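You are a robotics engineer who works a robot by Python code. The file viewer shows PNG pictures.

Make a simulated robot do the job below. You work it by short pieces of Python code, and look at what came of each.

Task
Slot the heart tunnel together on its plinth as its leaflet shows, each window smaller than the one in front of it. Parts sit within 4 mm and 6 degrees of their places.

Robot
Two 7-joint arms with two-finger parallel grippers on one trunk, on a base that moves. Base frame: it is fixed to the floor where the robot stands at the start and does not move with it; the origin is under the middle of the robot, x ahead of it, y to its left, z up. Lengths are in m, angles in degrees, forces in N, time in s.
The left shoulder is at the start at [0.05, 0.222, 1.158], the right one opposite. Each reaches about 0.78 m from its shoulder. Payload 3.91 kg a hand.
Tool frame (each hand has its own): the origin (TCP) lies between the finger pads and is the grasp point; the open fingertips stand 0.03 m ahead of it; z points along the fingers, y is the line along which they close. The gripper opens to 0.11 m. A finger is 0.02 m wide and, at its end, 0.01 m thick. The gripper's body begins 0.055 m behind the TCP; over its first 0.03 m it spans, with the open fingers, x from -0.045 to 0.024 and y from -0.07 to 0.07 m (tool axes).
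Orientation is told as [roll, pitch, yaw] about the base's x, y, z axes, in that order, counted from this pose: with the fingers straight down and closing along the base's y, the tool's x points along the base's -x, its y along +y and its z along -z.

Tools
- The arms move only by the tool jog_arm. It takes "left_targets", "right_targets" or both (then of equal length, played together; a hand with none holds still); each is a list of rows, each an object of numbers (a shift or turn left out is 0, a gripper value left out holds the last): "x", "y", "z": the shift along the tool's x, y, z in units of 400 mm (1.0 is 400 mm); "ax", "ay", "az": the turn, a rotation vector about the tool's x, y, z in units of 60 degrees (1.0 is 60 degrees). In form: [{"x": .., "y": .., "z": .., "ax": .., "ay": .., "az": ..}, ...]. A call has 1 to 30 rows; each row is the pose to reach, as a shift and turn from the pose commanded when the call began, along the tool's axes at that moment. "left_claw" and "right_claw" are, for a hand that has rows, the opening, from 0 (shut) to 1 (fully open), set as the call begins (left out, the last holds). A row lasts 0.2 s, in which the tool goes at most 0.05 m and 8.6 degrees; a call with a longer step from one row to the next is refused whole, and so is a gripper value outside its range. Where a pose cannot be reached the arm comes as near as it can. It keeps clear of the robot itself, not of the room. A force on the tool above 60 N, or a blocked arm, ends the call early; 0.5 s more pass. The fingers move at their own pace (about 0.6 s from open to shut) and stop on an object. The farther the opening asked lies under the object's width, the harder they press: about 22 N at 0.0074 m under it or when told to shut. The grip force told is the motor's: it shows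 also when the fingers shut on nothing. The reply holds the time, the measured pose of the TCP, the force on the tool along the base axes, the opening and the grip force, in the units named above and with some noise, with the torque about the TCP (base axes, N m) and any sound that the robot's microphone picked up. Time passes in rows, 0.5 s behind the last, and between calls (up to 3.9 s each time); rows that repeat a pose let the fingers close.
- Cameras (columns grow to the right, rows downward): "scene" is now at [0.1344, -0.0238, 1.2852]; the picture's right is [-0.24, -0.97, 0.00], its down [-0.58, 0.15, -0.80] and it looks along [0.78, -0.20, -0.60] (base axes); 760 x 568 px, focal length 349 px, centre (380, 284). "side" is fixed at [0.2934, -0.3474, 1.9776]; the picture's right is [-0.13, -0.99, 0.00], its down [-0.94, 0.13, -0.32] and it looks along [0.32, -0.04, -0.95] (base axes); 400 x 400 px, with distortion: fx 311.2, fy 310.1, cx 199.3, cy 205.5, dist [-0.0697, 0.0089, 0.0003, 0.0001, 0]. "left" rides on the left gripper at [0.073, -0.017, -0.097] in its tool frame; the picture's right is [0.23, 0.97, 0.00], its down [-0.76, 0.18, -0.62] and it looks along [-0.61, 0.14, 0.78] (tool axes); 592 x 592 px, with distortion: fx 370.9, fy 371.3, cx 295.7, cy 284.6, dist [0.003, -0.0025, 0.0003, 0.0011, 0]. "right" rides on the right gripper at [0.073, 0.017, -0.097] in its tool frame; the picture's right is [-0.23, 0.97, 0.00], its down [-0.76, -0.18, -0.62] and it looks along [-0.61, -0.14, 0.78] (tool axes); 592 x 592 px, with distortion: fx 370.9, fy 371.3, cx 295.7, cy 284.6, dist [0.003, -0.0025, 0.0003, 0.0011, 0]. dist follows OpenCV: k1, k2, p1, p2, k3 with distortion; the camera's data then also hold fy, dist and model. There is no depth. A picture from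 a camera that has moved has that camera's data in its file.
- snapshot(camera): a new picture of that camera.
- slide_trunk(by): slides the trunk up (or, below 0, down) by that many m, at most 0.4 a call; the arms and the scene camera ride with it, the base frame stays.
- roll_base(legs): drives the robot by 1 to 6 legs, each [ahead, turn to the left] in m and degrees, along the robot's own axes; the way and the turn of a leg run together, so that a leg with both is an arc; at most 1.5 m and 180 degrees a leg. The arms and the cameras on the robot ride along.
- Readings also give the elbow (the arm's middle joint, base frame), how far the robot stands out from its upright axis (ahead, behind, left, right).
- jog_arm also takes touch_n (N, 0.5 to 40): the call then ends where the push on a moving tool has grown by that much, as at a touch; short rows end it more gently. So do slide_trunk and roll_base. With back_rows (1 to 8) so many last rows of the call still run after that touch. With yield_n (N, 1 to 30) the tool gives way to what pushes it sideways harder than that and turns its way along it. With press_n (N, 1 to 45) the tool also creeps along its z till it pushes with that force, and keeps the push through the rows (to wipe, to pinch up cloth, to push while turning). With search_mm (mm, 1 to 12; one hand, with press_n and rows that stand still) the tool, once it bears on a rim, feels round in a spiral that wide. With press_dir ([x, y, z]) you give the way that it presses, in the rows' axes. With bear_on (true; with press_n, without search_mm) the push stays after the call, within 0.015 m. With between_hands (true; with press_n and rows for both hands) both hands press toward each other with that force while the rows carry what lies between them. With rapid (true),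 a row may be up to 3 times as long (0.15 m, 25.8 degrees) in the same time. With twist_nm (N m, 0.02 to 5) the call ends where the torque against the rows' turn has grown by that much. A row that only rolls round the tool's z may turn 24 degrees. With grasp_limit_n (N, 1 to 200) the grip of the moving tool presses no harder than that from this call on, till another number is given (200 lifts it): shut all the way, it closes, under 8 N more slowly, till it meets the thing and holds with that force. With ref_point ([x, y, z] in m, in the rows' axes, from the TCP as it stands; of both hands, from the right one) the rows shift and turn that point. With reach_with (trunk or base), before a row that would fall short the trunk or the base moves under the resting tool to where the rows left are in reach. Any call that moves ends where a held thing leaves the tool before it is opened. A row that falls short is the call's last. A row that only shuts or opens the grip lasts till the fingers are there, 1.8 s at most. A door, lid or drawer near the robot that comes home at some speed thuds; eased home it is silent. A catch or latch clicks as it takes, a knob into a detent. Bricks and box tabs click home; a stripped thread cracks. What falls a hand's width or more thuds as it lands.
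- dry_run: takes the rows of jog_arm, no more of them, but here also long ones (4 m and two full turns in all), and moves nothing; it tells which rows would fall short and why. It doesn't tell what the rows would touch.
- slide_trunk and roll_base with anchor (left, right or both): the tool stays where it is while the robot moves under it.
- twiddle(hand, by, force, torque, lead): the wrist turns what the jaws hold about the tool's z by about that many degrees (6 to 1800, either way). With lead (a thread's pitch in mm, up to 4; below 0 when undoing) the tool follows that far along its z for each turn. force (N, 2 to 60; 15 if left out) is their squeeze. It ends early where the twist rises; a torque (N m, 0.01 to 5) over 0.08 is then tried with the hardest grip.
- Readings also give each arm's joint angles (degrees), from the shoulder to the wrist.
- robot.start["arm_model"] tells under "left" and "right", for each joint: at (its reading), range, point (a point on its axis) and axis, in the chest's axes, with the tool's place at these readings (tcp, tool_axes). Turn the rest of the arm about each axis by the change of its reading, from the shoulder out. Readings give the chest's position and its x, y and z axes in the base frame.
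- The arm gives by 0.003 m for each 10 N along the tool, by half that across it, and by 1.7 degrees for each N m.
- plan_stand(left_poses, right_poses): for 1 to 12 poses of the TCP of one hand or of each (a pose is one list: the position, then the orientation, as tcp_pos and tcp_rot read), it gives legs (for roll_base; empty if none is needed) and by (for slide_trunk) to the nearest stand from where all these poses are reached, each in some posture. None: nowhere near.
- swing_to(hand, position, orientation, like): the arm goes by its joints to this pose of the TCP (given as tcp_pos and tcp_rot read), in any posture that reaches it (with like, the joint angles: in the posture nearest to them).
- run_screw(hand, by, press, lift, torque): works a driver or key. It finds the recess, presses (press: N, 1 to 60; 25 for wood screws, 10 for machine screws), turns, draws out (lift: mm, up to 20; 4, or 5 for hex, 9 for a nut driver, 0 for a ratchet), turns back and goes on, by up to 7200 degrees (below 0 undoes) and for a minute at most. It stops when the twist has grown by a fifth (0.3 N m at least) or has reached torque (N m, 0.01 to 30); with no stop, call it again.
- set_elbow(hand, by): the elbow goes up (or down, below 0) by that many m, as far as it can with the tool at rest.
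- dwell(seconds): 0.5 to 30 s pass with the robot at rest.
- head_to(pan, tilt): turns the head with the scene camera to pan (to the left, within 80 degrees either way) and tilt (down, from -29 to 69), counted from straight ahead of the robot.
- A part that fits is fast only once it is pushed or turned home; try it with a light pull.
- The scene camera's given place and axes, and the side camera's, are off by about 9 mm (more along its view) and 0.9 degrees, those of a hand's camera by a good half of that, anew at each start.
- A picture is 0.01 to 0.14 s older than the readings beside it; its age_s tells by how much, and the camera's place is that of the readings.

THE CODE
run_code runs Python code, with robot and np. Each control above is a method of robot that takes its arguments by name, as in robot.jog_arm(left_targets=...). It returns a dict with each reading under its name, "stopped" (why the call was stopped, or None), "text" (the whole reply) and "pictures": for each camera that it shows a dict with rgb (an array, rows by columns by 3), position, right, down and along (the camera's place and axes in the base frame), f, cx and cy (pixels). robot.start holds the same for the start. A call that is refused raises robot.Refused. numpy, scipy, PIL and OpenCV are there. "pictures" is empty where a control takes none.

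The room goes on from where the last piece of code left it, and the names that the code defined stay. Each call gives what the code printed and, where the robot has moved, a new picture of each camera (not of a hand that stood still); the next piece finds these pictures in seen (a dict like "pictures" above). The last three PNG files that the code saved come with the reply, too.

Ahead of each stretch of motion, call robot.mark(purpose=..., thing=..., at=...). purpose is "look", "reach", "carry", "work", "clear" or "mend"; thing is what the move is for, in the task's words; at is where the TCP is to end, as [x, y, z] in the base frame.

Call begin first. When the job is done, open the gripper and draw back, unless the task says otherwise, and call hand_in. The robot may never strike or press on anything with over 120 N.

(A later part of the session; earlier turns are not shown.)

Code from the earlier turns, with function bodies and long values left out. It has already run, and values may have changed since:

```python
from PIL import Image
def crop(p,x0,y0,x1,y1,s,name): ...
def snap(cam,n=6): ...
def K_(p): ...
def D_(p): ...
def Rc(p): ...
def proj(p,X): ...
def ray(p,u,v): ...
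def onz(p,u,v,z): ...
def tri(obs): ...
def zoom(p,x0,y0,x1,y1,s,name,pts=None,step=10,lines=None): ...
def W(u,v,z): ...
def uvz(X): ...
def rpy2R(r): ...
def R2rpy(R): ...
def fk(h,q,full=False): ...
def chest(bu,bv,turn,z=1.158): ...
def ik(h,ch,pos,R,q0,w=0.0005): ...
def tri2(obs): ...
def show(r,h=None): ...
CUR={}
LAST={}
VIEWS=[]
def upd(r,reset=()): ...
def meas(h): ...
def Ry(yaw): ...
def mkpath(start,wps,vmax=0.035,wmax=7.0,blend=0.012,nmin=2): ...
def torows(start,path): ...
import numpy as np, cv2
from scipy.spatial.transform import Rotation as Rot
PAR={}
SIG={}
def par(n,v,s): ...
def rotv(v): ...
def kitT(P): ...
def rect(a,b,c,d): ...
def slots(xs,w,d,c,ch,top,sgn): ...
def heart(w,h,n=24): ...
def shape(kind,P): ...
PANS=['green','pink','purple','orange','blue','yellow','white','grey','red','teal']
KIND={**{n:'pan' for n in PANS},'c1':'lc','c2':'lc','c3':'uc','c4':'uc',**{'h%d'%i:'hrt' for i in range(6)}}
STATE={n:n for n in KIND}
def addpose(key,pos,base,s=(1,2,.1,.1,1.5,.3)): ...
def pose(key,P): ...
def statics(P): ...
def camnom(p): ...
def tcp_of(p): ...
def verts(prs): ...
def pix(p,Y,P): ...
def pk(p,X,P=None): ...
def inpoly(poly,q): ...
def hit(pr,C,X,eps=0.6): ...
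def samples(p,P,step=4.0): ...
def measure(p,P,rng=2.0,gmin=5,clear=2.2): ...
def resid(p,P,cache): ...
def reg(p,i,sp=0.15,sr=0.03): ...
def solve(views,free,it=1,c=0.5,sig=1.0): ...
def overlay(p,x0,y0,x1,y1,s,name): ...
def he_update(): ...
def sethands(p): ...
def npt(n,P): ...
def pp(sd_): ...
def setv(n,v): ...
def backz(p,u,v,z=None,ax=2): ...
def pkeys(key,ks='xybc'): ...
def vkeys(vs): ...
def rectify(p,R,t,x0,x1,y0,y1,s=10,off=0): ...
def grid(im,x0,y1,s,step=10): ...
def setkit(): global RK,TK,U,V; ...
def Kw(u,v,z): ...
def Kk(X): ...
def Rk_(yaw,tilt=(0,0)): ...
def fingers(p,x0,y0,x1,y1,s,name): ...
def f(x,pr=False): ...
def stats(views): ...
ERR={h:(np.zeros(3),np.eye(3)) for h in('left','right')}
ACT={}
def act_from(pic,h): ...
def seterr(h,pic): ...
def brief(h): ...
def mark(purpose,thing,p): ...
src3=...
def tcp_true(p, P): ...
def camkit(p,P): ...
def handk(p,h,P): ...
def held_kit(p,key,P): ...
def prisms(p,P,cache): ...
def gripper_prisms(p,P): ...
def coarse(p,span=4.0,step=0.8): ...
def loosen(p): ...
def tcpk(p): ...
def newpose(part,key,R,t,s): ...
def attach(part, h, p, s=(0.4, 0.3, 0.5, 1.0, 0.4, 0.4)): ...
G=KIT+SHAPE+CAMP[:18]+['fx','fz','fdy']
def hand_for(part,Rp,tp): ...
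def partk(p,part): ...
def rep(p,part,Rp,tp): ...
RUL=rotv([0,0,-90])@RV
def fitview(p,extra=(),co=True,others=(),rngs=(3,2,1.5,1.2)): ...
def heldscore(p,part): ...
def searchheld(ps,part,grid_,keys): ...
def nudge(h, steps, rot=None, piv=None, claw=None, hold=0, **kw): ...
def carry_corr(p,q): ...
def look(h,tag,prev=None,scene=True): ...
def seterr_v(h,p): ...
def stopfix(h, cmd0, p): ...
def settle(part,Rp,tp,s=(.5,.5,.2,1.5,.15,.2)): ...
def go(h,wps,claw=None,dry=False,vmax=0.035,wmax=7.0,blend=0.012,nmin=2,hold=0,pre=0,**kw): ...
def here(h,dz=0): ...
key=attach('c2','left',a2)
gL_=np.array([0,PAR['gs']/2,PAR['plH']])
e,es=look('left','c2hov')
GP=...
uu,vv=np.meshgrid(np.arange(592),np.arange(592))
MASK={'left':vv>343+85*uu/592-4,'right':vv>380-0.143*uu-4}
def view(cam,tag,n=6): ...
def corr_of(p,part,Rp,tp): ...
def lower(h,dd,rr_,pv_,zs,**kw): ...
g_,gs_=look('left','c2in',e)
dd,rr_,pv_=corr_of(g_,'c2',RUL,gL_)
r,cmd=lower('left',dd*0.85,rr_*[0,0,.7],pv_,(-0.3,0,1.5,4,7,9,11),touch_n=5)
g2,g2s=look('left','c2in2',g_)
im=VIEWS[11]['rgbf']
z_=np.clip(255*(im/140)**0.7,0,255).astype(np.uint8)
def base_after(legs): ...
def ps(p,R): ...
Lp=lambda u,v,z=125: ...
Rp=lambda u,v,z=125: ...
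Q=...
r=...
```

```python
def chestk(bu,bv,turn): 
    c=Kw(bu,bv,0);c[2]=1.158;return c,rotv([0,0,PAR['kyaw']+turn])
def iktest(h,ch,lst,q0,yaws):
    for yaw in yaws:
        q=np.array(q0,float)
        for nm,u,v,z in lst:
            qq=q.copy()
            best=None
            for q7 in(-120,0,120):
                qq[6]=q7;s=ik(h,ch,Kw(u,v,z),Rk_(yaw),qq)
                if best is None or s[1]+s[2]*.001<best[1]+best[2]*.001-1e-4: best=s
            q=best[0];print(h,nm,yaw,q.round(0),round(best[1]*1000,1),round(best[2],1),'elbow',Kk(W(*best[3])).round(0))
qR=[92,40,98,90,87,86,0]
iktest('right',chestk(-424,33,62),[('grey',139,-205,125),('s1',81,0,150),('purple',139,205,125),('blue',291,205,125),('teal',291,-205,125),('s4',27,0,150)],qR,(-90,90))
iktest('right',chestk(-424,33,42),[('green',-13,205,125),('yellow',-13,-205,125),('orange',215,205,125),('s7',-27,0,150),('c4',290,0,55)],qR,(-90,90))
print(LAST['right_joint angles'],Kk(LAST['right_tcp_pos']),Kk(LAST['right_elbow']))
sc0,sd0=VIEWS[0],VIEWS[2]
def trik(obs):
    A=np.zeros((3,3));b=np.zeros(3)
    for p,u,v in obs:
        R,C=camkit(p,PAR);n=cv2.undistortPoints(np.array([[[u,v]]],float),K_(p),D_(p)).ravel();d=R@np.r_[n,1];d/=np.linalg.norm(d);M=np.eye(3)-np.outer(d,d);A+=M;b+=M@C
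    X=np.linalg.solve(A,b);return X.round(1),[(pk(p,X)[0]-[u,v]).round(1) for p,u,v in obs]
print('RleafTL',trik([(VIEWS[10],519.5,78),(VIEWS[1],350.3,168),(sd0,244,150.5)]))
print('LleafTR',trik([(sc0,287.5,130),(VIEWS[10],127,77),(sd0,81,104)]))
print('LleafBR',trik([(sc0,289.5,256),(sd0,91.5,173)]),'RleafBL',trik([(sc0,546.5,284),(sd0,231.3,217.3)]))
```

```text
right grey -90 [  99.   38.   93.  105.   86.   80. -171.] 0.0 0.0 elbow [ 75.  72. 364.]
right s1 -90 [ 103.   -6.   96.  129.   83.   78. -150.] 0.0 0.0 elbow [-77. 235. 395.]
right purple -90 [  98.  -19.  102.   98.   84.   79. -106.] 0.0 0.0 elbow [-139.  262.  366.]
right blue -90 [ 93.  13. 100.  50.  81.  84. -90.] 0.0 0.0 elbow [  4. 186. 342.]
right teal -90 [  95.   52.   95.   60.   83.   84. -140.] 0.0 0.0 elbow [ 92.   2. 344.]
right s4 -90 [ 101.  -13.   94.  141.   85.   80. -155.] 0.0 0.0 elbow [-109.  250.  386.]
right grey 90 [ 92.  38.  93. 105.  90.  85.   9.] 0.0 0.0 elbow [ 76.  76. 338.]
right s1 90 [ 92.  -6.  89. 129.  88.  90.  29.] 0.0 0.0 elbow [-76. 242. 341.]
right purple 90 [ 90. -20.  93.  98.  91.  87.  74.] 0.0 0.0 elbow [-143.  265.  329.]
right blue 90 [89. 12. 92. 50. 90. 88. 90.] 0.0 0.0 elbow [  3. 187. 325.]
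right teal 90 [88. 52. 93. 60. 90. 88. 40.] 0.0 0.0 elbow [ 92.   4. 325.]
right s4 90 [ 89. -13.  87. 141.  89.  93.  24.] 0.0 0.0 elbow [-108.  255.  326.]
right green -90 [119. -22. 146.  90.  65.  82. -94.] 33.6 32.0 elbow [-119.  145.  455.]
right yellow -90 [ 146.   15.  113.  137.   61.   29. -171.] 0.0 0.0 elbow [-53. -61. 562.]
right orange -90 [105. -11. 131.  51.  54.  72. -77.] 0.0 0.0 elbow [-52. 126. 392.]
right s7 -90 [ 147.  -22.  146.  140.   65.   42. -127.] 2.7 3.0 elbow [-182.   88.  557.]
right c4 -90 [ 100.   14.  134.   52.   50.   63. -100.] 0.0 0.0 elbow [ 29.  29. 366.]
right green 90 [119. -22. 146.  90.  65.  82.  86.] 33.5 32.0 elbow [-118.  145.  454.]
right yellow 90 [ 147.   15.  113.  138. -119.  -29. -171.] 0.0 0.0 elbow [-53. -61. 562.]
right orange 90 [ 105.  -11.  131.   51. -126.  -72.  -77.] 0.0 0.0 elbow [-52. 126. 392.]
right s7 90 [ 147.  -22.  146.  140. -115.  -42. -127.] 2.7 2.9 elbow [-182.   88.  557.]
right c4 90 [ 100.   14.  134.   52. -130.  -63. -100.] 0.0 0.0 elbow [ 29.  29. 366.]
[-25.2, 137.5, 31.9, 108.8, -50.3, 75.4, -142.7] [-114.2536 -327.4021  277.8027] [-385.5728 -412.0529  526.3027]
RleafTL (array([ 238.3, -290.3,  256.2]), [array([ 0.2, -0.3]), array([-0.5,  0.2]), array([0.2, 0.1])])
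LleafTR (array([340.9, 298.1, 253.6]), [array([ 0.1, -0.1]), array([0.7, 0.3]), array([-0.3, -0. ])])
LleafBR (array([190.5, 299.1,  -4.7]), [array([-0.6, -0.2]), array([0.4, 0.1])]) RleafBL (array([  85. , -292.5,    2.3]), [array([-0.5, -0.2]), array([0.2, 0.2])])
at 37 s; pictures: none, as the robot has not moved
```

```python
def track(h,ch,poses,q0,n=6):
    q=np.array(q0,float);p0,Ra=fk(h,q);p0=ch[1]@p0+ch[0];Ra=ch[1]@Ra
    for nm,p1,yaw in poses:
        y0=R2rpy(RK.T@Ra)[2] if nm==poses[0][0] else y1;y1=yaw
        for t in np.arange(1,n+1)/n:
            s=ik(h,ch,p0+(p1-p0)*t,Rk_(y0+(y1-y0)*t),q,w=0.002);q=s[0]
        p0=p1;print(h,nm,yaw,q.round(0),round(s[1]*1000,1),round(s[2],1),'elbow',Kk(W(*s[3])).round(0))
    return q
for yaw in(-90,90):
    q=track('right',chestk(-424,33,62),[(n,Kw(u,v,z),yaw) for n,u,v,z in [('grey',139,-205,125),('s1',81,0,150),('purple',139,205,125),('blue',291,205,125),('teal',291,-205,125),('s4',27,0,150)]],LAST['right_joint angles'])
    q=track('right',chestk(-424,33,42),[(n,Kw(u,v,z),yaw) for n,u,v,z in [('green',-13,205,125),('yellow',-13,-205,125),('orange',215,205,125),('s7',-27,0,150),('c4',290,0,55)]],q)
q=track('right',chestk(-424,33,0),[(n,Kw(u,v,z),-90) for n,u,v,z in [('grey',139,-205,125),('s1',81,0,150)]],LAST['right_joint angles'])
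```

```text
right grey -90 [ 28. 139. -91. 105. -43.  42. -84.] 0.0 0.0 elbow [ -66. -213.  518.]
right s1 -90 [  5. 146. -52. 129. -46.  35. -43.] 0.0 0.0 elbow [ -49. -118.  569.]
right purple -90 [-36. 144.  -7.  98. -35.  43. -30.] 0.0 0.0 elbow [ 24.  30. 514.]
right blue -90 [-61. 136.   5.  50. -28.  65. -53.] 0.0 0.0 elbow [ 69.  52. 419.]
right teal -90 [  7. 116. -74.  60. -25.  60. -97.] 0.0 0.0 elbow [  36. -164.  444.]
right s4 -90 [ 15. 146. -53. 141. -61.  37. -26.] 0.0 0.0 elbow [ -69. -155.  564.]
right green -90 [-65. 146.  55. 108. -75.  65.  16.] 0.0 0.0 elbow [ 40. -54. 430.]
right yellow -90 [ -63.   43.   75.  138. -100.  108.  -47.] 0.0 0.0 elbow [-227. -380.  232.]
right orange -90 [-65. 146.  38.  70. -55.  55. -30.] 11.5 10.6 elbow [ 42. -57. 424.]
right s7 -90 [-12. 119.   4. 141. -78.  63.   4.] 0.0 0.0 elbow [ -27. -259.  467.]
right c4 -90 [-65. 143.   0.  61. -19.  47. -70.] 5.3 4.4 elbow [ 48. -81. 414.]
right grey 90 [ -24.  140.  -88.  105. -143.  -40. -147.] 0.0 0.0 elbow [ 21. -47. 526.]
right s1 90 [  -5.  146.  -65.  124. -163.  -31. -112.] 19.6 19.0 elbow [-30. -87. 566.]
right purple 90 [ -34.  146.  -23.  102. -163.  -32.  -82.] 7.6 20.9 elbow [ 19.  24. 522.]
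right blue 90 [ -65.  146.  -23.   46. -163.  -67.  -75.] 3.9 7.9 elbow [ 55.  92. 417.]
right teal 90 [ -29.  121.  -74.   60. -162.  -59. -119.] 0.0 0.0 elbow [ 63. -87. 448.]
right s4 90 [   3.  146.  -70.  137. -163.  -19. -116.] 30.3 20.8 elbow [ -47. -119.  567.]
right green 90 [ -65.  146.   55.  108.  -75.   65. -164.] 0.0 0.0 elbow [ 40. -54. 430.]
right yellow 90 [  -3.  146.  -74.  133. -163.  -18. -141.] 19.8 12.0 elbow [-102. -222.  566.]
right orange 90 [ -57.  146.   10.   78. -163.  -31.  -89.] 13.9 37.5 elbow [ 35. -73. 449.]
right s7 90 [  -9.  146.  -32.  143. -163.  -11. -105.] 16.4 25.5 elbow [ -79. -191.  566.]
right c4 90 [ -65.  146.  -14.   62. -163.  -45.  -96.] 6.1 13.5 elbow [ 46. -72. 417.]
right grey -90 [-65. 146.  44.  79. -62.  56. -59.] 10.6 9.8 elbow [-137. -344.  426.]
right s1 -90 [-65. 146.  58. 105. -77.  39. -27.] 42.7 29.8 elbow [-137. -342.  430.]
at 37 s; pictures: none, as the robot has not moved
```

```python
ch=chestk(-418.6,33,0);q0=np.array(LAST['right_joint angles'])
for tgt,yaw in [((100,-195,250),-80),((139,-205,200),-90),((40,-180,270),-60)]:
  for seed in ([100,30,-100,70,-80,86,-58],[125,30,-125,70,-60,80,-58]):
    q1=ik('right',ch,Kw(*tgt),Rk_(yaw),np.array(seed,float))[0];print(tgt,q1.round(0))
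    for t in np.linspace(0,1,9):
        a_,b_,pts_=fk('right',q0+(q1-q0)*t,True);P_=Kk(ch[1]@a_+ch[0]);Rr=RK.T@ch[1]@b_
        print('   tcp',P_.round(0),'tip',(P_+Rr@[0,0,30]).round(0),'cam',(P_+Rr@[80,17,-100]).round(0),'elbow',Kk(ch[1]@pts_[3]+ch[0]).round(0))
```

```text
(100, -195, 250) [108.  39. -98.  78. -77.  96. -61.]
   tcp [ -23. -224.  279.] tip [ -23. -224.  249.] cam [-103. -207.  379.] elbow [-257. -383.  529.]
   tcp [ -27. -327.  304.] tip [ -23. -324.  274.] cam [-102. -283.  399.] elbow [-324. -430.  502.]
   tcp [ -44. -395.  289.] tip [ -38. -389.  260.] cam [-104. -344.  391.] elbow [-365. -464.  448.]
   tcp [ -46. -417.  247.] tip [ -40. -407.  219.] cam [ -89. -376.  362.] elbow [-371. -483.  383.]
   tcp [ -25. -394.  204.] tip [ -20. -380.  178.] cam [ -52. -370.  327.] elbow [-342. -486.  326.]
   tcp [  11. -340.  180.] tip [  13. -324.  154.] cam [  -1. -325.  307.] elbow [-287. -474.  295.]
   tcp [  47. -276.  181.] tip [  46. -262.  154.] cam [  47. -253.  308.] elbow [-222. -447.  300.]
   tcp [  76. -223.  204.] tip [  74. -214.  176.] cam [  81. -175.  324.] elbow [-166. -408.  339.]
   tcp [ 100. -195.  250.] tip [ 100. -195.  220.] cam [ 103. -113.  350.] elbow [-135. -359.  405.]
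(100, -195, 250) [ 124.   33. -125.   78.  -59.   83.  -66.]
   tcp [ -23. -224.  279.] tip [ -23. -224.  249.] cam [-103. -207.  379.] elbow [-257. -383.  529.]
   tcp [ -29. -330.  299.] tip [ -26. -326.  270.] cam [-104. -289.  397.] elbow [-330. -432.  500.]
   tcp [ -45. -392.  275.] tip [ -39. -383.  247.] cam [-105. -351.  382.] elbow [-372. -467.  439.]
   tcp [ -41. -397.  227.] tip [ -34. -383.  201.] cam [ -86. -374.  346.] elbow [-371. -485.  370.]
   tcp [ -13. -353.  185.] tip [  -8. -334.  162.] cam [ -42. -352.  311.] elbow [-331. -485.  317.]
   tcp [  22. -282.  168.] tip [  23. -262.  146.] cam [  10. -289.  297.] elbow [-266. -468.  298.]
   tcp [  50. -217.  173.] tip [  47. -200.  149.] cam [  51. -209.  302.] elbow [-200. -435.  323.]
   tcp [  74. -184.  197.] tip [  70. -174.  169.] cam [  79. -142.  319.] elbow [-156. -392.  384.]
   tcp [ 100. -195.  250.] tip [ 100. -195.  220.] cam [ 103. -113.  350.] elbow [-149. -340.  465.]
(139, -205, 200) [ 102.   34. -101.   67.  -79.   91.  -58.]
   tcp [ -23. -224.  279.] tip [ -23. -224.  249.] cam [-103. -207.  379.] elbow [-257. -383.  529.]
   tcp [ -21. -333.  301.] tip [ -17. -331.  272.] cam [ -96. -289.  397.] elbow [-322. -431.  499.]
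   tcp [ -35. -409.  280.] tip [ -29. -403.  251.] cam [ -92. -357.  383.] elbow [-362. -466.  442.]
   tcp [ -36. -436.  227.] tip [ -30. -426.  200.] cam [ -74. -395.  344.] elbow [-366. -484.  374.]
   tcp [ -13. -414.  172.] tip [  -8. -399.  146.] cam [ -32. -390.  297.] elbow [-335. -485.  315.]
   tcp [  26. -357.  136.] tip [  29. -340.  111.] cam [  25. -343.  265.] elbow [-278. -469.  282.]
   tcp [  67. -289.  129.] tip [  67. -274.  103.] cam [  81. -267.  256.] elbow [-210. -438.  283.]
   tcp [ 104. -234.  150.] tip [ 102. -224.  121.] cam [ 124. -186.  268.] elbow [-151. -393.  319.]
   tcp [ 139. -205.  200.] tip [ 139. -205.  170.] cam [ 156. -125.  300.] elbow [-116. -340.  383.]
(139, -205, 200) [ 116.   29. -127.   67.  -60.   79.  -63.]
   tcp [ -23. -224.  279.] tip [ -23. -224.  249.] cam [-103. -207.  379.] elbow [-257. -383.  529.]
   tcp [ -24. -336.  295.] tip [ -21. -332.  266.] cam [ -97. -294.  393.] elbow [-327. -434.  497.]
   tcp [ -38. -404.  264.] tip [ -32. -395.  236.] cam [ -94. -363.  372.] elbow [-367. -469.  434.]
   tcp [ -34. -414.  203.] tip [ -27. -399.  178.] cam [ -71. -391.  325.] elbow [-365. -486.  362.]
   tcp [  -5. -370.  148.] tip [   0. -351.  126.] cam [ -23. -370.  276.] elbow [-324. -483.  306.]
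   tcp [  33. -297.  119.] tip [  34. -276.   97.] cam [  36. -305.  248.] elbow [-258. -462.  283.]
   tcp [  67. -229.  116.] tip [  64. -211.   92.] cam [  85. -222.  244.] elbow [-189. -425.  302.]
   tcp [ 100. -195.  139.] tip [  96. -184.  111.] cam [ 122. -154.  259.] elbow [-138. -377.  358.]
   tcp [ 139. -205.  200.] tip [ 139. -205.  170.] cam [ 156. -125.  300.] elbow [-122. -320.  436.]
(40, -180, 270) [111.  45. -95.  94. -74.  99. -70.]
   tcp [ -23. -224.  279.] tip [ -23. -224.  249.] cam [-103. -207.  379.] elbow [-257. -383.  529.]
   tcp [ -34. -317.  303.] tip [ -31. -315.  273.] cam [-111. -276.  399.] elbow [-324. -427.  506.]
   tcp [ -54. -375.  293.] tip [ -50. -370.  263.] cam [-119. -327.  394.] elbow [-368. -460.  455.]
   tcp [ -60. -390.  260.] tip [ -55. -381.  232.] cam [-112. -351.  372.] elbow [-378. -481.  394.]
   tcp [ -45. -367.  228.] tip [ -41. -353.  201.] cam [ -86. -341.  348.] elbow [-353. -487.  339.]
   tcp [ -19. -317.  212.] tip [ -17. -301.  186.] cam [ -49. -299.  337.] elbow [-302. -479.  308.]
   tcp [   7. -258.  216.] tip [   6. -244.  190.] cam [ -15. -234.  341.] elbow [-242. -458.  311.]
   tcp [  26. -208.  236.] tip [  24. -199.  208.] cam [   5. -162.  355.] elbow [-188. -426.  347.]
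   tcp [  40. -180.  270.] tip [  40. -180.  240.] cam [  15. -102.  370.] elbow [-158. -385.  410.]
(40, -180, 270) [ 130.   40. -122.   94.  -61.   85.  -76.]
   tcp [ -23. -224.  279.] tip [ -23. -224.  249.] cam [-103. -207.  379.] elbow [-257. -383.  529.]
   tcp [ -36. -321.  301.] tip [ -32. -318.  271.] cam [-112. -282.  397.] elbow [-332. -430.  504.]
   tcp [ -55. -374.  283.] tip [ -49. -366.  255.] cam [-120. -335.  387.] elbow [-376. -464.  447.]
   tcp [ -54. -375.  246.] tip [ -47. -361.  220.] cam [-109. -351.  360.] elbow [-380. -483.  381.]
   tcp [ -32. -331.  216.] tip [ -27. -314.  193.] cam [ -77. -328.  337.] elbow [-344. -487.  330.]
   tcp [  -5. -265.  208.] tip [  -4. -246.  185.] cam [ -39. -270.  333.] elbow [-283. -475.  312.]
   tcp [  13. -203.  216.] tip [  10. -187.  191.] cam [ -11. -197.  343.] elbow [-222. -449.  336.]
   tcp [  25. -170.  234.] tip [  22. -161.  206.] cam [   2. -133.  355.] elbow [-182. -412.  397.]
   tcp [  40. -180.  270.] tip [  40. -180.  240.] cam [  15. -102.  370.] elbow [-179. -367.  477.]
at 37 s; pictures: none, as the robot has not moved
```

```python
R_,t_=partk(g2,'c2');kc2=settle('c2',RUL,np.array([t_[0],gL_[1],PAR['plH']-10]));kc1=STATE['c1']
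def basek(): return Kk([*LAST['robot x, y, heading'][:2],0])[:2],LAST['robot x, y, heading'][2]-PAR['kyaw']
def preturn(pk_,yaw,turn):
    b_,_=basek();d=rotv([0,0,-turn])@(np.array(pk_,float)-[*b_,0]);return Kw(*(d+[*b_,0])),Rk_(yaw-turn)
def turnbase(turn,ahead=0.0):
    r=robot.roll_base(legs=[[float(ahead),float(turn)]]);upd(r)
    for h in('left','right'):
        m=meas(h);pic=r['pictures'].get(h)
        ACT[h]=act_from(pic,h) if pic else m;CUR[h]=((m[0]+ACT[h][0])/2-[0,0,.001],ACT[h][1]);ERR[h]=(np.zeros(3),np.eye(3));brief(h)
    print('base',basek());return r
ERR['left']=(np.zeros(3),np.eye(3))
pre=preturn((139,225,200),90,16.6)
mark('clear','second lower comb',pre[0])
go('left',[here('left',110),pre],claw=0.02,pre=1,blend=0.015)
a,as_=look('left','c2done');fitview(a,pkeys(kc1,'xyzabc')+pkeys(kc2,'xyzabc'),others=[as_])
overlay(as_,290,240,430,410,7,'a.png')
mark('reach','grey panel',Kw(139,-205,125))
r=turnbase(16.6)
```

```text
t=41.0 left kit [170.85  59.43 201.73] rpy [-0.24  0.11 73.37] err [0.13 1.67 1.73] F [-0.3  0.4  0. ] T [0.01 0.01 0.  ] w 0.0198 g 0.0 | stop: None
32 left c2done 1236 med 0.19 corr [-0.72 -0.86  0.43 -0.06 -0.21  0.08]
33 scene c2done 1741 med 0.15 corr [-0.   -0.14  0.08  0.   -0.    0.  ]
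tcp [170.4   58.41 202.16] [-0.45  0.05 73.45] sd [0.19 0.18 0.1  0.05 0.06 0.02]
c1_21.x=0.17±0.49  c1_21.y=-50.90±0.43  c1_21.z=10.12±0.20  c1_21.a=0.01±0.86  c1_21.b=0.00±0.15  c1_21.c=-0.00±0.18  c2_32.x=-0.20±0.20  c2_32.y=50.93±0.37  c2_32.z=10.11±0.19  c2_32.a=-0.18±0.64  c2_32.b=-0.01±0.14  c2_32.c=-0.03±0.10
t=42.6 left kit [138.68 225.48 202.5 ] rpy [-0.3   0.2  89.78] err [0. 0. 1.] F [-0.3 -1.  -1. ] T [ 0.    0.02 -0.01] w 0.0198 g 0.1 | stop: None
t=42.6 right kit [ -25.57 -225.87  277.6 ] rpy [ 0.    0.1  -0.02] err [0. 0. 1.] F [-0.8  0.5 -1.3] T [0. 0. 0.] w 0.1099 g 0.2 | stop: None
base (array([-422.2628,   32.9447]), np.float64(0.18265775999324774))
at 43 s; pictures: scene, right, left, side, a.png
```

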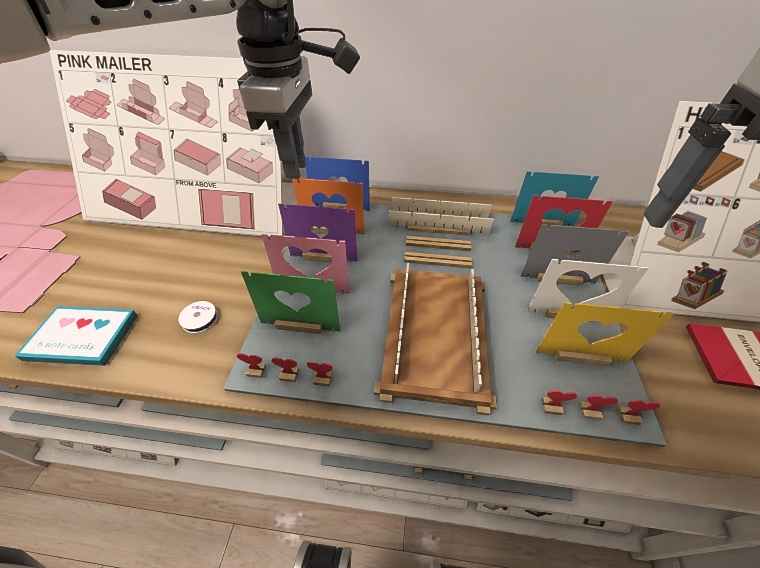

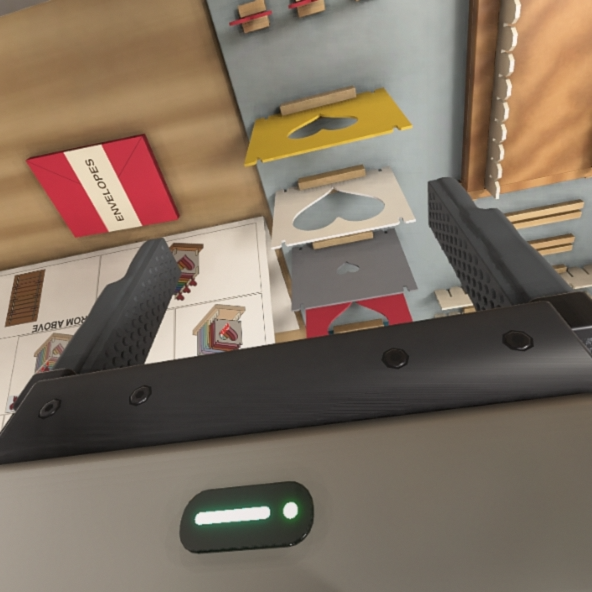

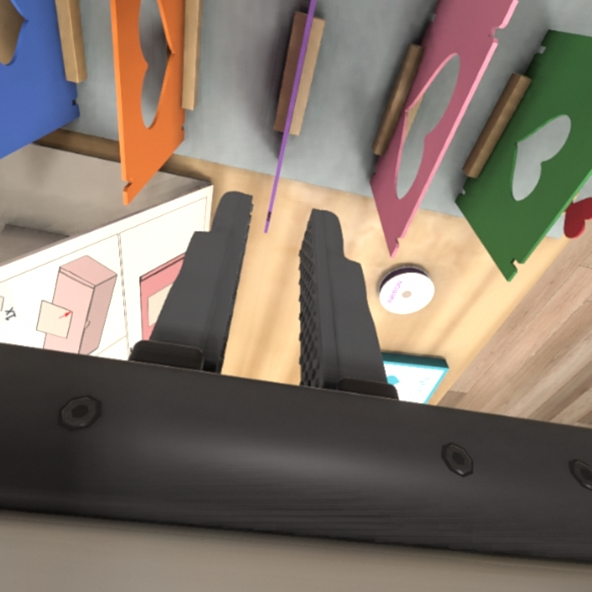

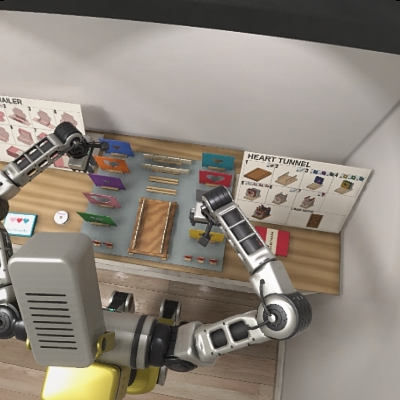

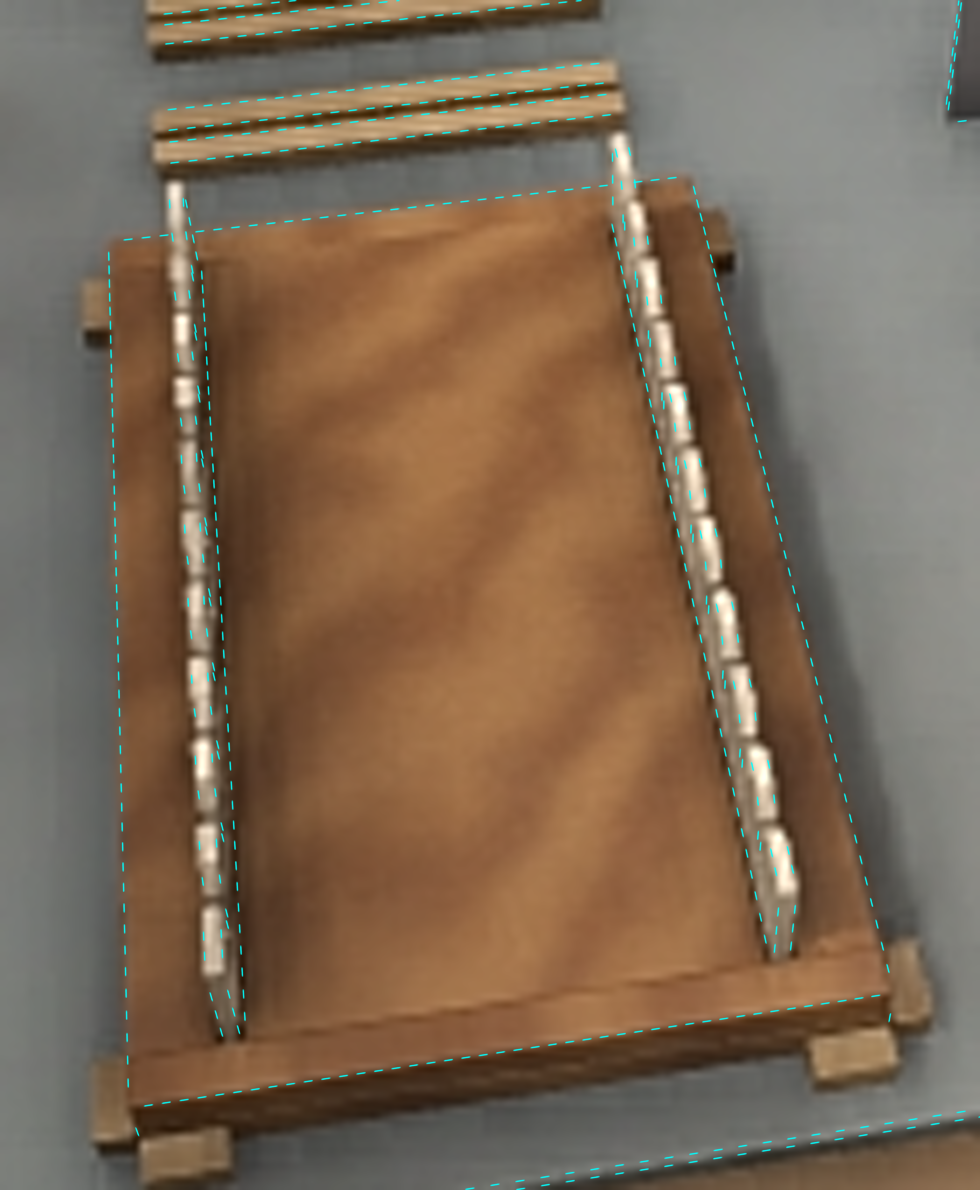

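```python
l1,s1=look('left','sq');r1,_=look('right','sq',scene=False);s1['link']={}
fitview(l1,others=[s1]);fitview(r1)
ims=[]
for n,i in [('grey',r1),('purple',VIEWS[5]),('blue',VIEWS[2]),('teal',VIEWS[5]),('green',s1),('yellow',s1),('orange',VIEWS[5]),('red',VIEWS[5]),('pink',VIEWS[1]),('white',r1)]:
    R,t=pose(n,PAR);im=grid(rectify(i,R,t,-70,70,-5,120,2.2,-1),-70,120,2.2,20);cv2.putText(im,n,(120,265),0,.5,(255,255,255),1);ims.append(im)
Image.fromarray(np.concatenate([np.concatenate(ims[:5],1),np.concatenate(ims[5:],1)])).save('a.png')
ims=[]
for n,i,off in [('green',l1,1),('pink',l1,1),('orange',l1,-1),('yellow',r1,-1),('pink',e,-1),('green',VIEWS[1],-1)]:
    R,t=pose(n,PAR);ims.append(np.concatenate([grid(rectify(i,R,t,x0,x0+24,y0,y0+16,10,off),x0,y0+16,10,2) for x0,y0 in[(40,98),(-64,98),(40,-3),(-64,-3)]],0))
Image.fromarray(np.concatenate(ims,1)).save('b.png')
like=[111,45,-95,94,-74,99,-70]
r=robot.swing_to(hand='right',position=[float(x) for x in Kw(45,-185,268)],orientation=[float(x) for x in R2rpy(Rk_(-62))],like=like);upd(r)
CUR['right']=(Kw(45,-185,268),Rk_(-62));r2,_=look('right','swung',scene=False);ACT['right']=act_from(r2,'right');brief('right');print(LAST['right_joint angles'])
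fitview(r2);seterr_v('right',r2)
overlay(r2,0,0,592,400,2.5,'c.png')
```

```text
34 left sq 1001 med 0.22 corr [-0.91  0.34  0.39 -0.02 -0.19 -0.01]
35 scene sq 1803 med 0.19 corr [ 0.12 -0.2  -0.21  0.01 -0.01 -0.01]
tcp [138.29 224.85 202.65] [-0.51  0.11 89.8 ] sd [0.1  0.22 0.06 0.07 0.03 0.02]
36 right sq 826 med 0.19 corr [ 0.33 -0.34 -1.12 -0.2   0.08 -0.04]
tcp [ -25.43 -223.51  276.43] [-0.11 -0.14  0.09] sd [0.19 0.4  0.24 0.08 0.05 0.04]
t=47.5 right kit [  42.37 -184.58  268.84] rpy [  0.07   0.02 -62.02] err [-2.63  0.42  0.84] F [ 1.   0.4 -0.3] T [ 0.01 -0.01  0.02] w 0.1099 g 0.0 | stop: None
[107.6, 44.7, -91.0, 92.3, -76.8, 100.6, -69.1]
37 right swung 874 med 0.18 corr [ 2.72 -0.13 -1.18  0.03 -0.16  0.07]
tcp [  45.01 -183.92  267.66] [  0.23   0.01 -61.95] sd [0.17 0.42 0.13 0.09 0.04 0.03]
ERR [ 0.01  1.08 -0.34] [ 0.12 -0.2   0.05]
at 47 s; pictures: scene, right, side, a.png, b.png, c.png
```

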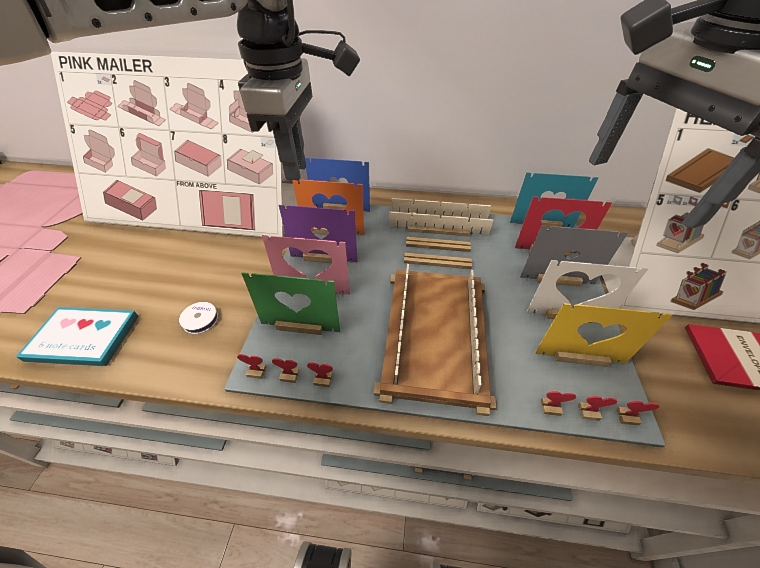

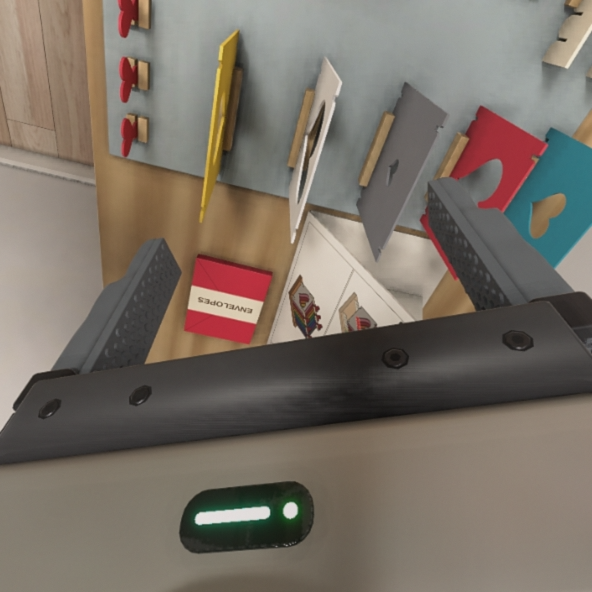

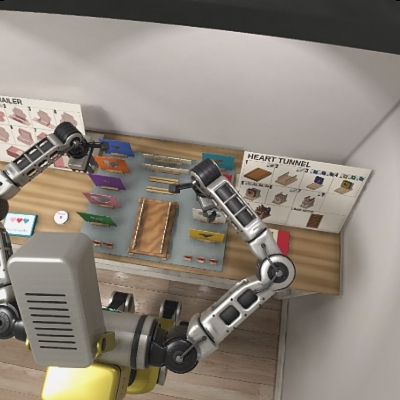

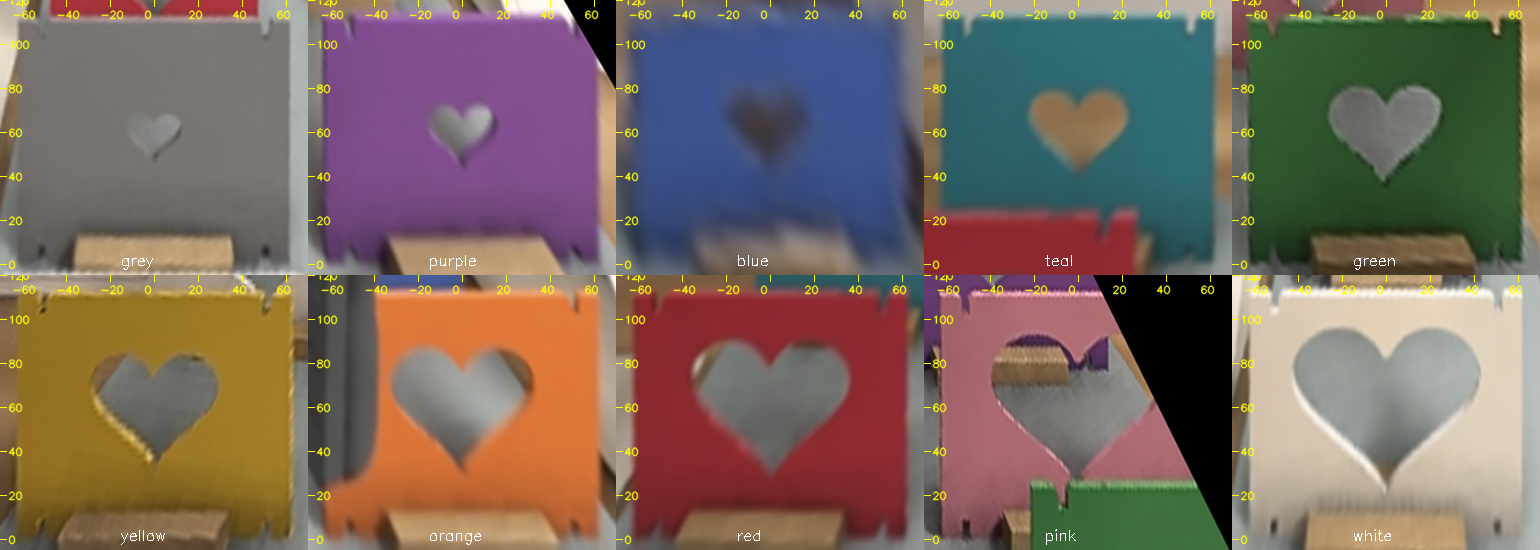

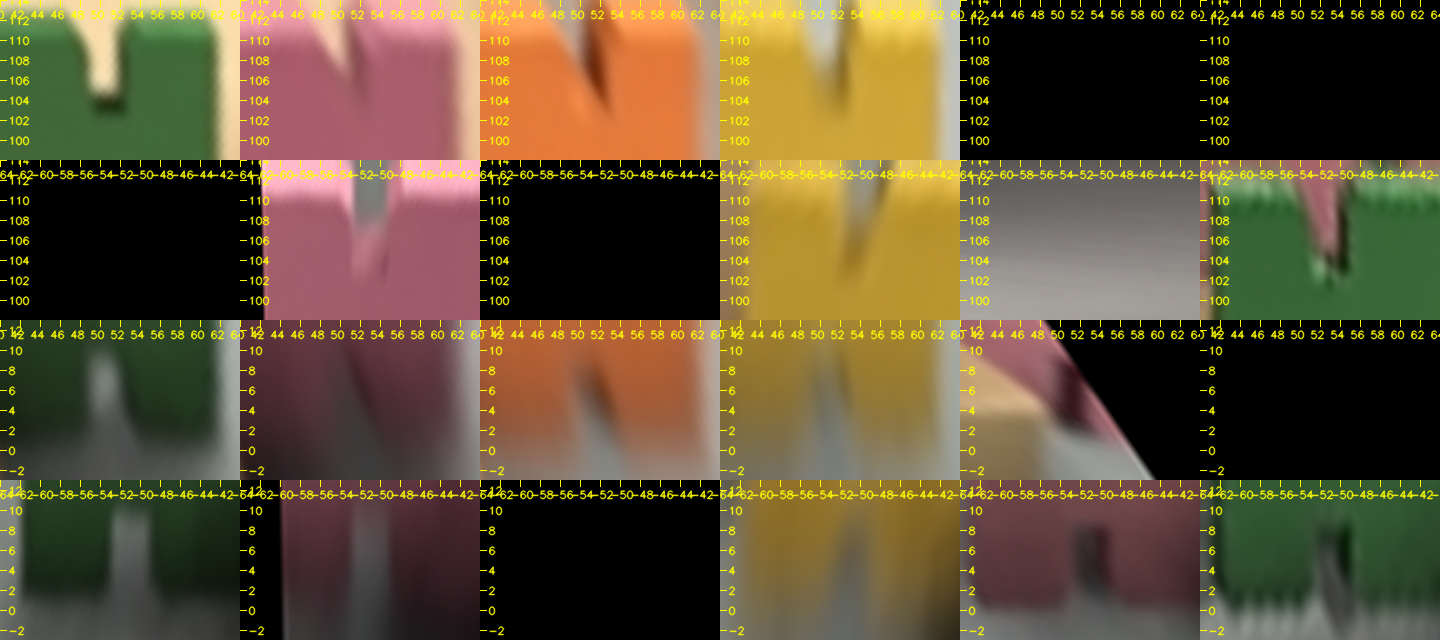

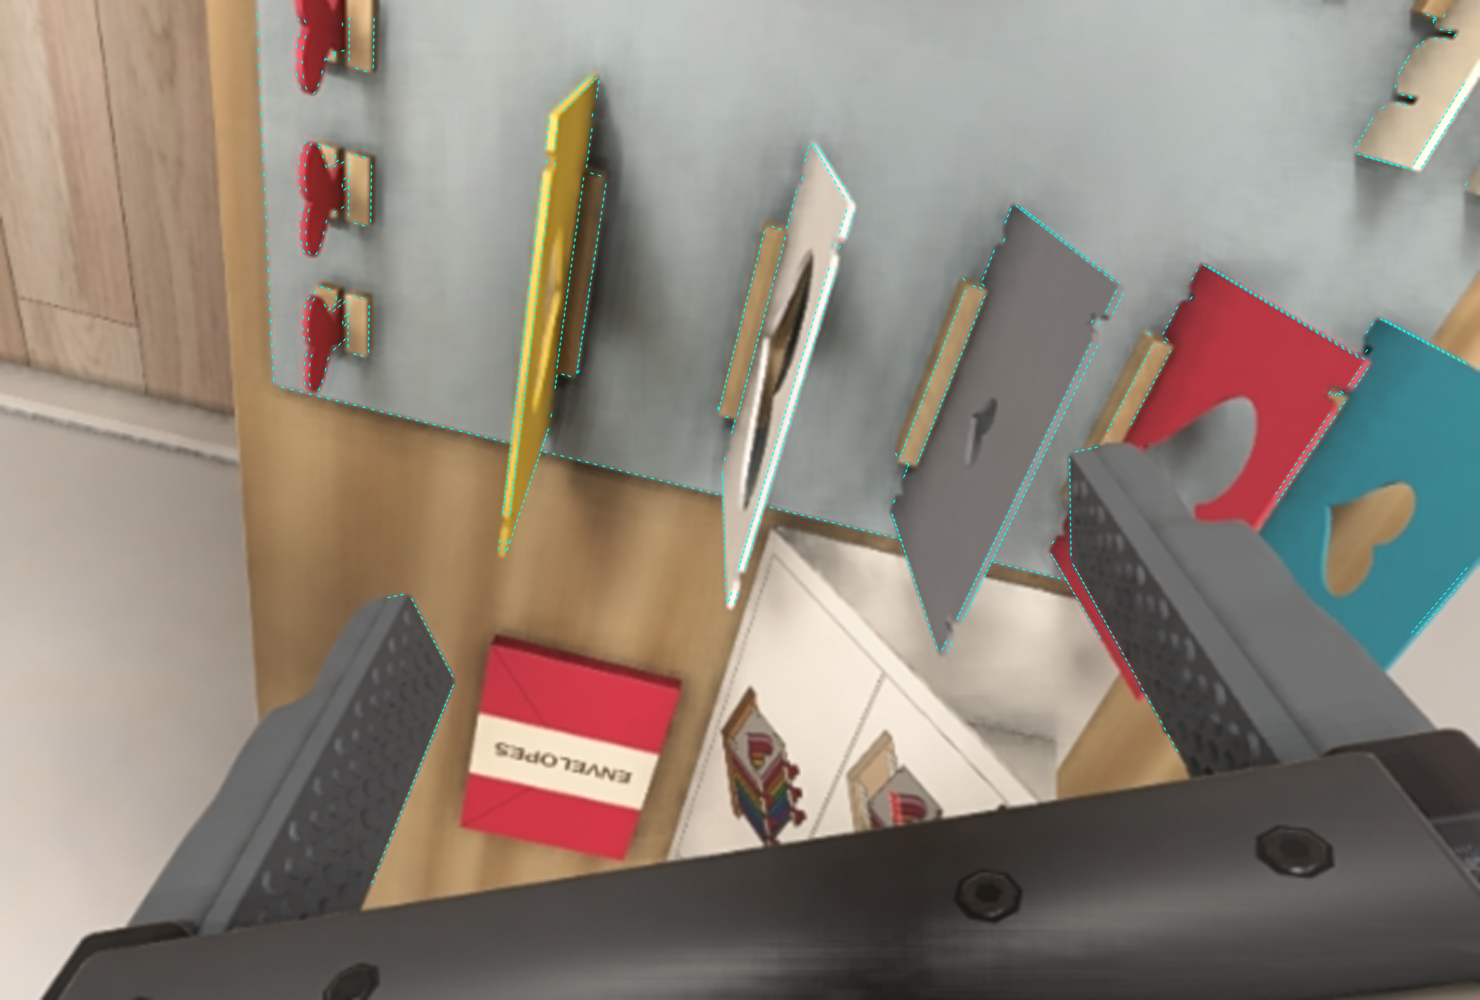

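```python
setv('pDb',8.5);setv('pDt',7.5);SIG['pDb']=SIG['pDt']=.7
def standpos(n):
    i=PANS.index(n);return np.array([PAR['pu0']+PAR['pdu']*(i%5),PAR[n+'.y'],0])
ZG=123.
tg=standpos('grey')+[0,0,ZG]
go('right',[(Kw(*(tg+[0,0,55])),Rk_(-90)),(Kw(*tg),Rk_(-90))],claw=0.022,hold=1)
a,as_=look('right','greypre');fitview(a,pkeys('grey'),others=[as_]);seterr_v('right',a)
# joint refinement with the new close views
vs2=[VIEWS[i] for i in (1,5,6,7,9,10,11,13,21)]+[l1,s1,r1,r2,a]
fr2=G+[k for n in KIND for k in pkeys(n)]
for rng in (1.5,1.2):
    for p in vs2: measure(p,PAR,rng)
    sd_=solve(vs2,fr2+vkeys(vs2),c=rng/3)
stats(vs2);pp({k:sd_[k] for k in G+pkeys('grey')+pkeys('purple')});setkit();print(tcpk(a)[1],R2rpy(tcpk(a)[0]))
overlay(a,0,0,592,400,2.5,'a.png')
```

```text
t=49.4 right kit [ 136.39 -203.9   122.52] rpy [ -0.1   -0.16 -89.94] err [-0.97  2.06 -0.81] F [-0.   0.8 -0.2] T [-0.   -0.02 -0.02] w 0.0219 g 0.0 | stop: None
38 right greypre 908 med 0.21 corr [ 1.58 -0.43  0.15  0.04 -0.1   0.12]
39 scene greypre 1741 med 0.17 corr [ 0.1  -0.22 -0.16  0.01 -0.01 -0.  ]
tcp [ 138.03 -203.86  122.68] [ -0.02  -0.1  -89.82] sd [0.05 0.08 0.04 0.04 0.03 0.02]
grey.x=136.80±0.20  grey.y=-204.95±0.14  grey.b=1.91±0.11  grey.c=0.07±0.09
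ERR [ 0.67  2.1  -0.66] [ 0.02 -0.17  0.24]
1 scene drive 1641 med 0.13 corr [-0.06  0.11  0.02  0.01 -0.   -0.01]
5 left drive 1838 med 0.17 corr [-0.35  0.46  0.21 -0.05  0.05  0.01]
6 right start 677 med 0.12 corr [-0.54 -0.09  1.05 -0.07 -0.    0.03]
7 right drive 587 med 0.12 corr [-0.09  0.46  0.34  0.11 -0.03 -0.07]
9 left A 1463 med 0.16 corr [-1.21 -0.25  0.48 -0.04 -0.09  0.01]
10 scene A 1748 med 0.14 corr [-0.03  0.06  0.09 -0.   -0.   -0.  ]
11 left B 1503 med 0.16 corr [-0.41  1.08  0.1  -0.   -0.06 -0.06]
13 left c1pre 1261 med 0.17 corr [ 0.37 -1.22  0.39  0.12  0.1  -0.05]
21 left c2pre 1326 med 0.16 corr [-0.83  0.45 -1.24  0.06 -0.03  0.01]
34 left sq 965 med 0.17 corr [-0.57  0.12  0.35 -0.02 -0.07 -0.01]
35 scene sq 1812 med 0.18 corr [ 0.13 -0.08 -0.12 -0.01 -0.    0.  ]
36 right sq 833 med 0.17 corr [-0.22 -0.63 -0.75 -0.14  0.05 -0.07]
37 right swung 886 med 0.13 corr [ 2.5  -0.38 -0.84  0.03 -0.11  0.04]
38 right greypre 927 med 0.15 corr [ 1.07 -0.82  0.1  -0.   -0.11  0.05]
kx=624.64±0.46  ky=-219.77±0.45  kz=827.82±0.76  kyaw=-16.74±0.07  cL=195.98±0.36  lcH=36.02±0.20  ucH=36.13±0.22  pitch=18.01±0.03  th=3.08±0.02  lcD=17.92±0.58  lcC=4.00±0.06  lcCh=5.29±0.16  ucD=17.90±0.28  ucC=4.07±0.57  ucCh=4.88±0.41  hp=54.03±0.12  hsD=7.59±0.37  pW=123.80±0.18  pH=109.99±0.21  gs=101.76±0.15  pDb=8.59±0.39  pDt=8.00±0.21  sw=2.35±0.05  hW=33.97±0.65  hH=43.96±0.36  hZ=14.14±0.68  stW=14.34±0.53  m0=-123.76±0.22  mv=-0.07±0.10  mW=558.00±0.75  mT=3.81±0.19  plL=216.02±0.32  plW=139.94±0.20  plH=20.03±0.19  gL=197.14±0.42  gw=4.52±0.05  rg=4.22±0.05  rw=7.69±0.03  pu0=-14.74±0.12  pdu=76.08±0.11  pv=204.81±0.28  prL=69.71±0.22  prH=14.25±0.19  cu0=155.18±0.21  cdu=45.01±0.07  crL=119.74±0.21  crH=7.64±0.19  hu0=-94.66±0.18  hdv=46.94±0.17  hrL=21.89±0.25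  hrH=8.24±0.24  hv=196.83±0.29  pth=2.07±0.03  psw=3.57±0.13  hth=1.88±0.15  hsw=2.35±0.13  hsC=0.97±0.10  hsCh=1.50±0.26  pC=1.24±0.23  pCh=2.16±0.41  left.x=7.28±0.21  left.y=-1.05±0.34  left.z=10.18±0.40  left.a=-0.66±0.10  left.b=-0.17±0.09  left.c=-0.07±0.06  right.x=1.14±0.28  right.y=2.88±0.37  right.z=-12.07±0.38  right.a=0.11±0.10  right.b=-0.17±0.10  right.c=-0.13±0.05  scene.x=-2.12±0.72  scene.y=5.82±0.75  scene.z=-7.30±0.76  scene.a=-0.12±0.07  scene.b=0.45±0.08  scene.c=0.44±0.08  fx=9.67±0.06  fz=30.01±0.39  fdy=0.57±0.07  grey.x=137.11±0.27  grey.y=-205.06±0.28  grey.b=1.88±0.10  grey.c=0.01±0.08  purple.x=137.64±0.32  purple.y=204.87±0.36  purple.b=1.63±0.15  purple.c=-0.05±0.09
[ 138.1993 -204.041   121.7984] [  0.0033  -0.1338 -89.8318]
at 49 s; pictures: scene, right, side, a.png
```

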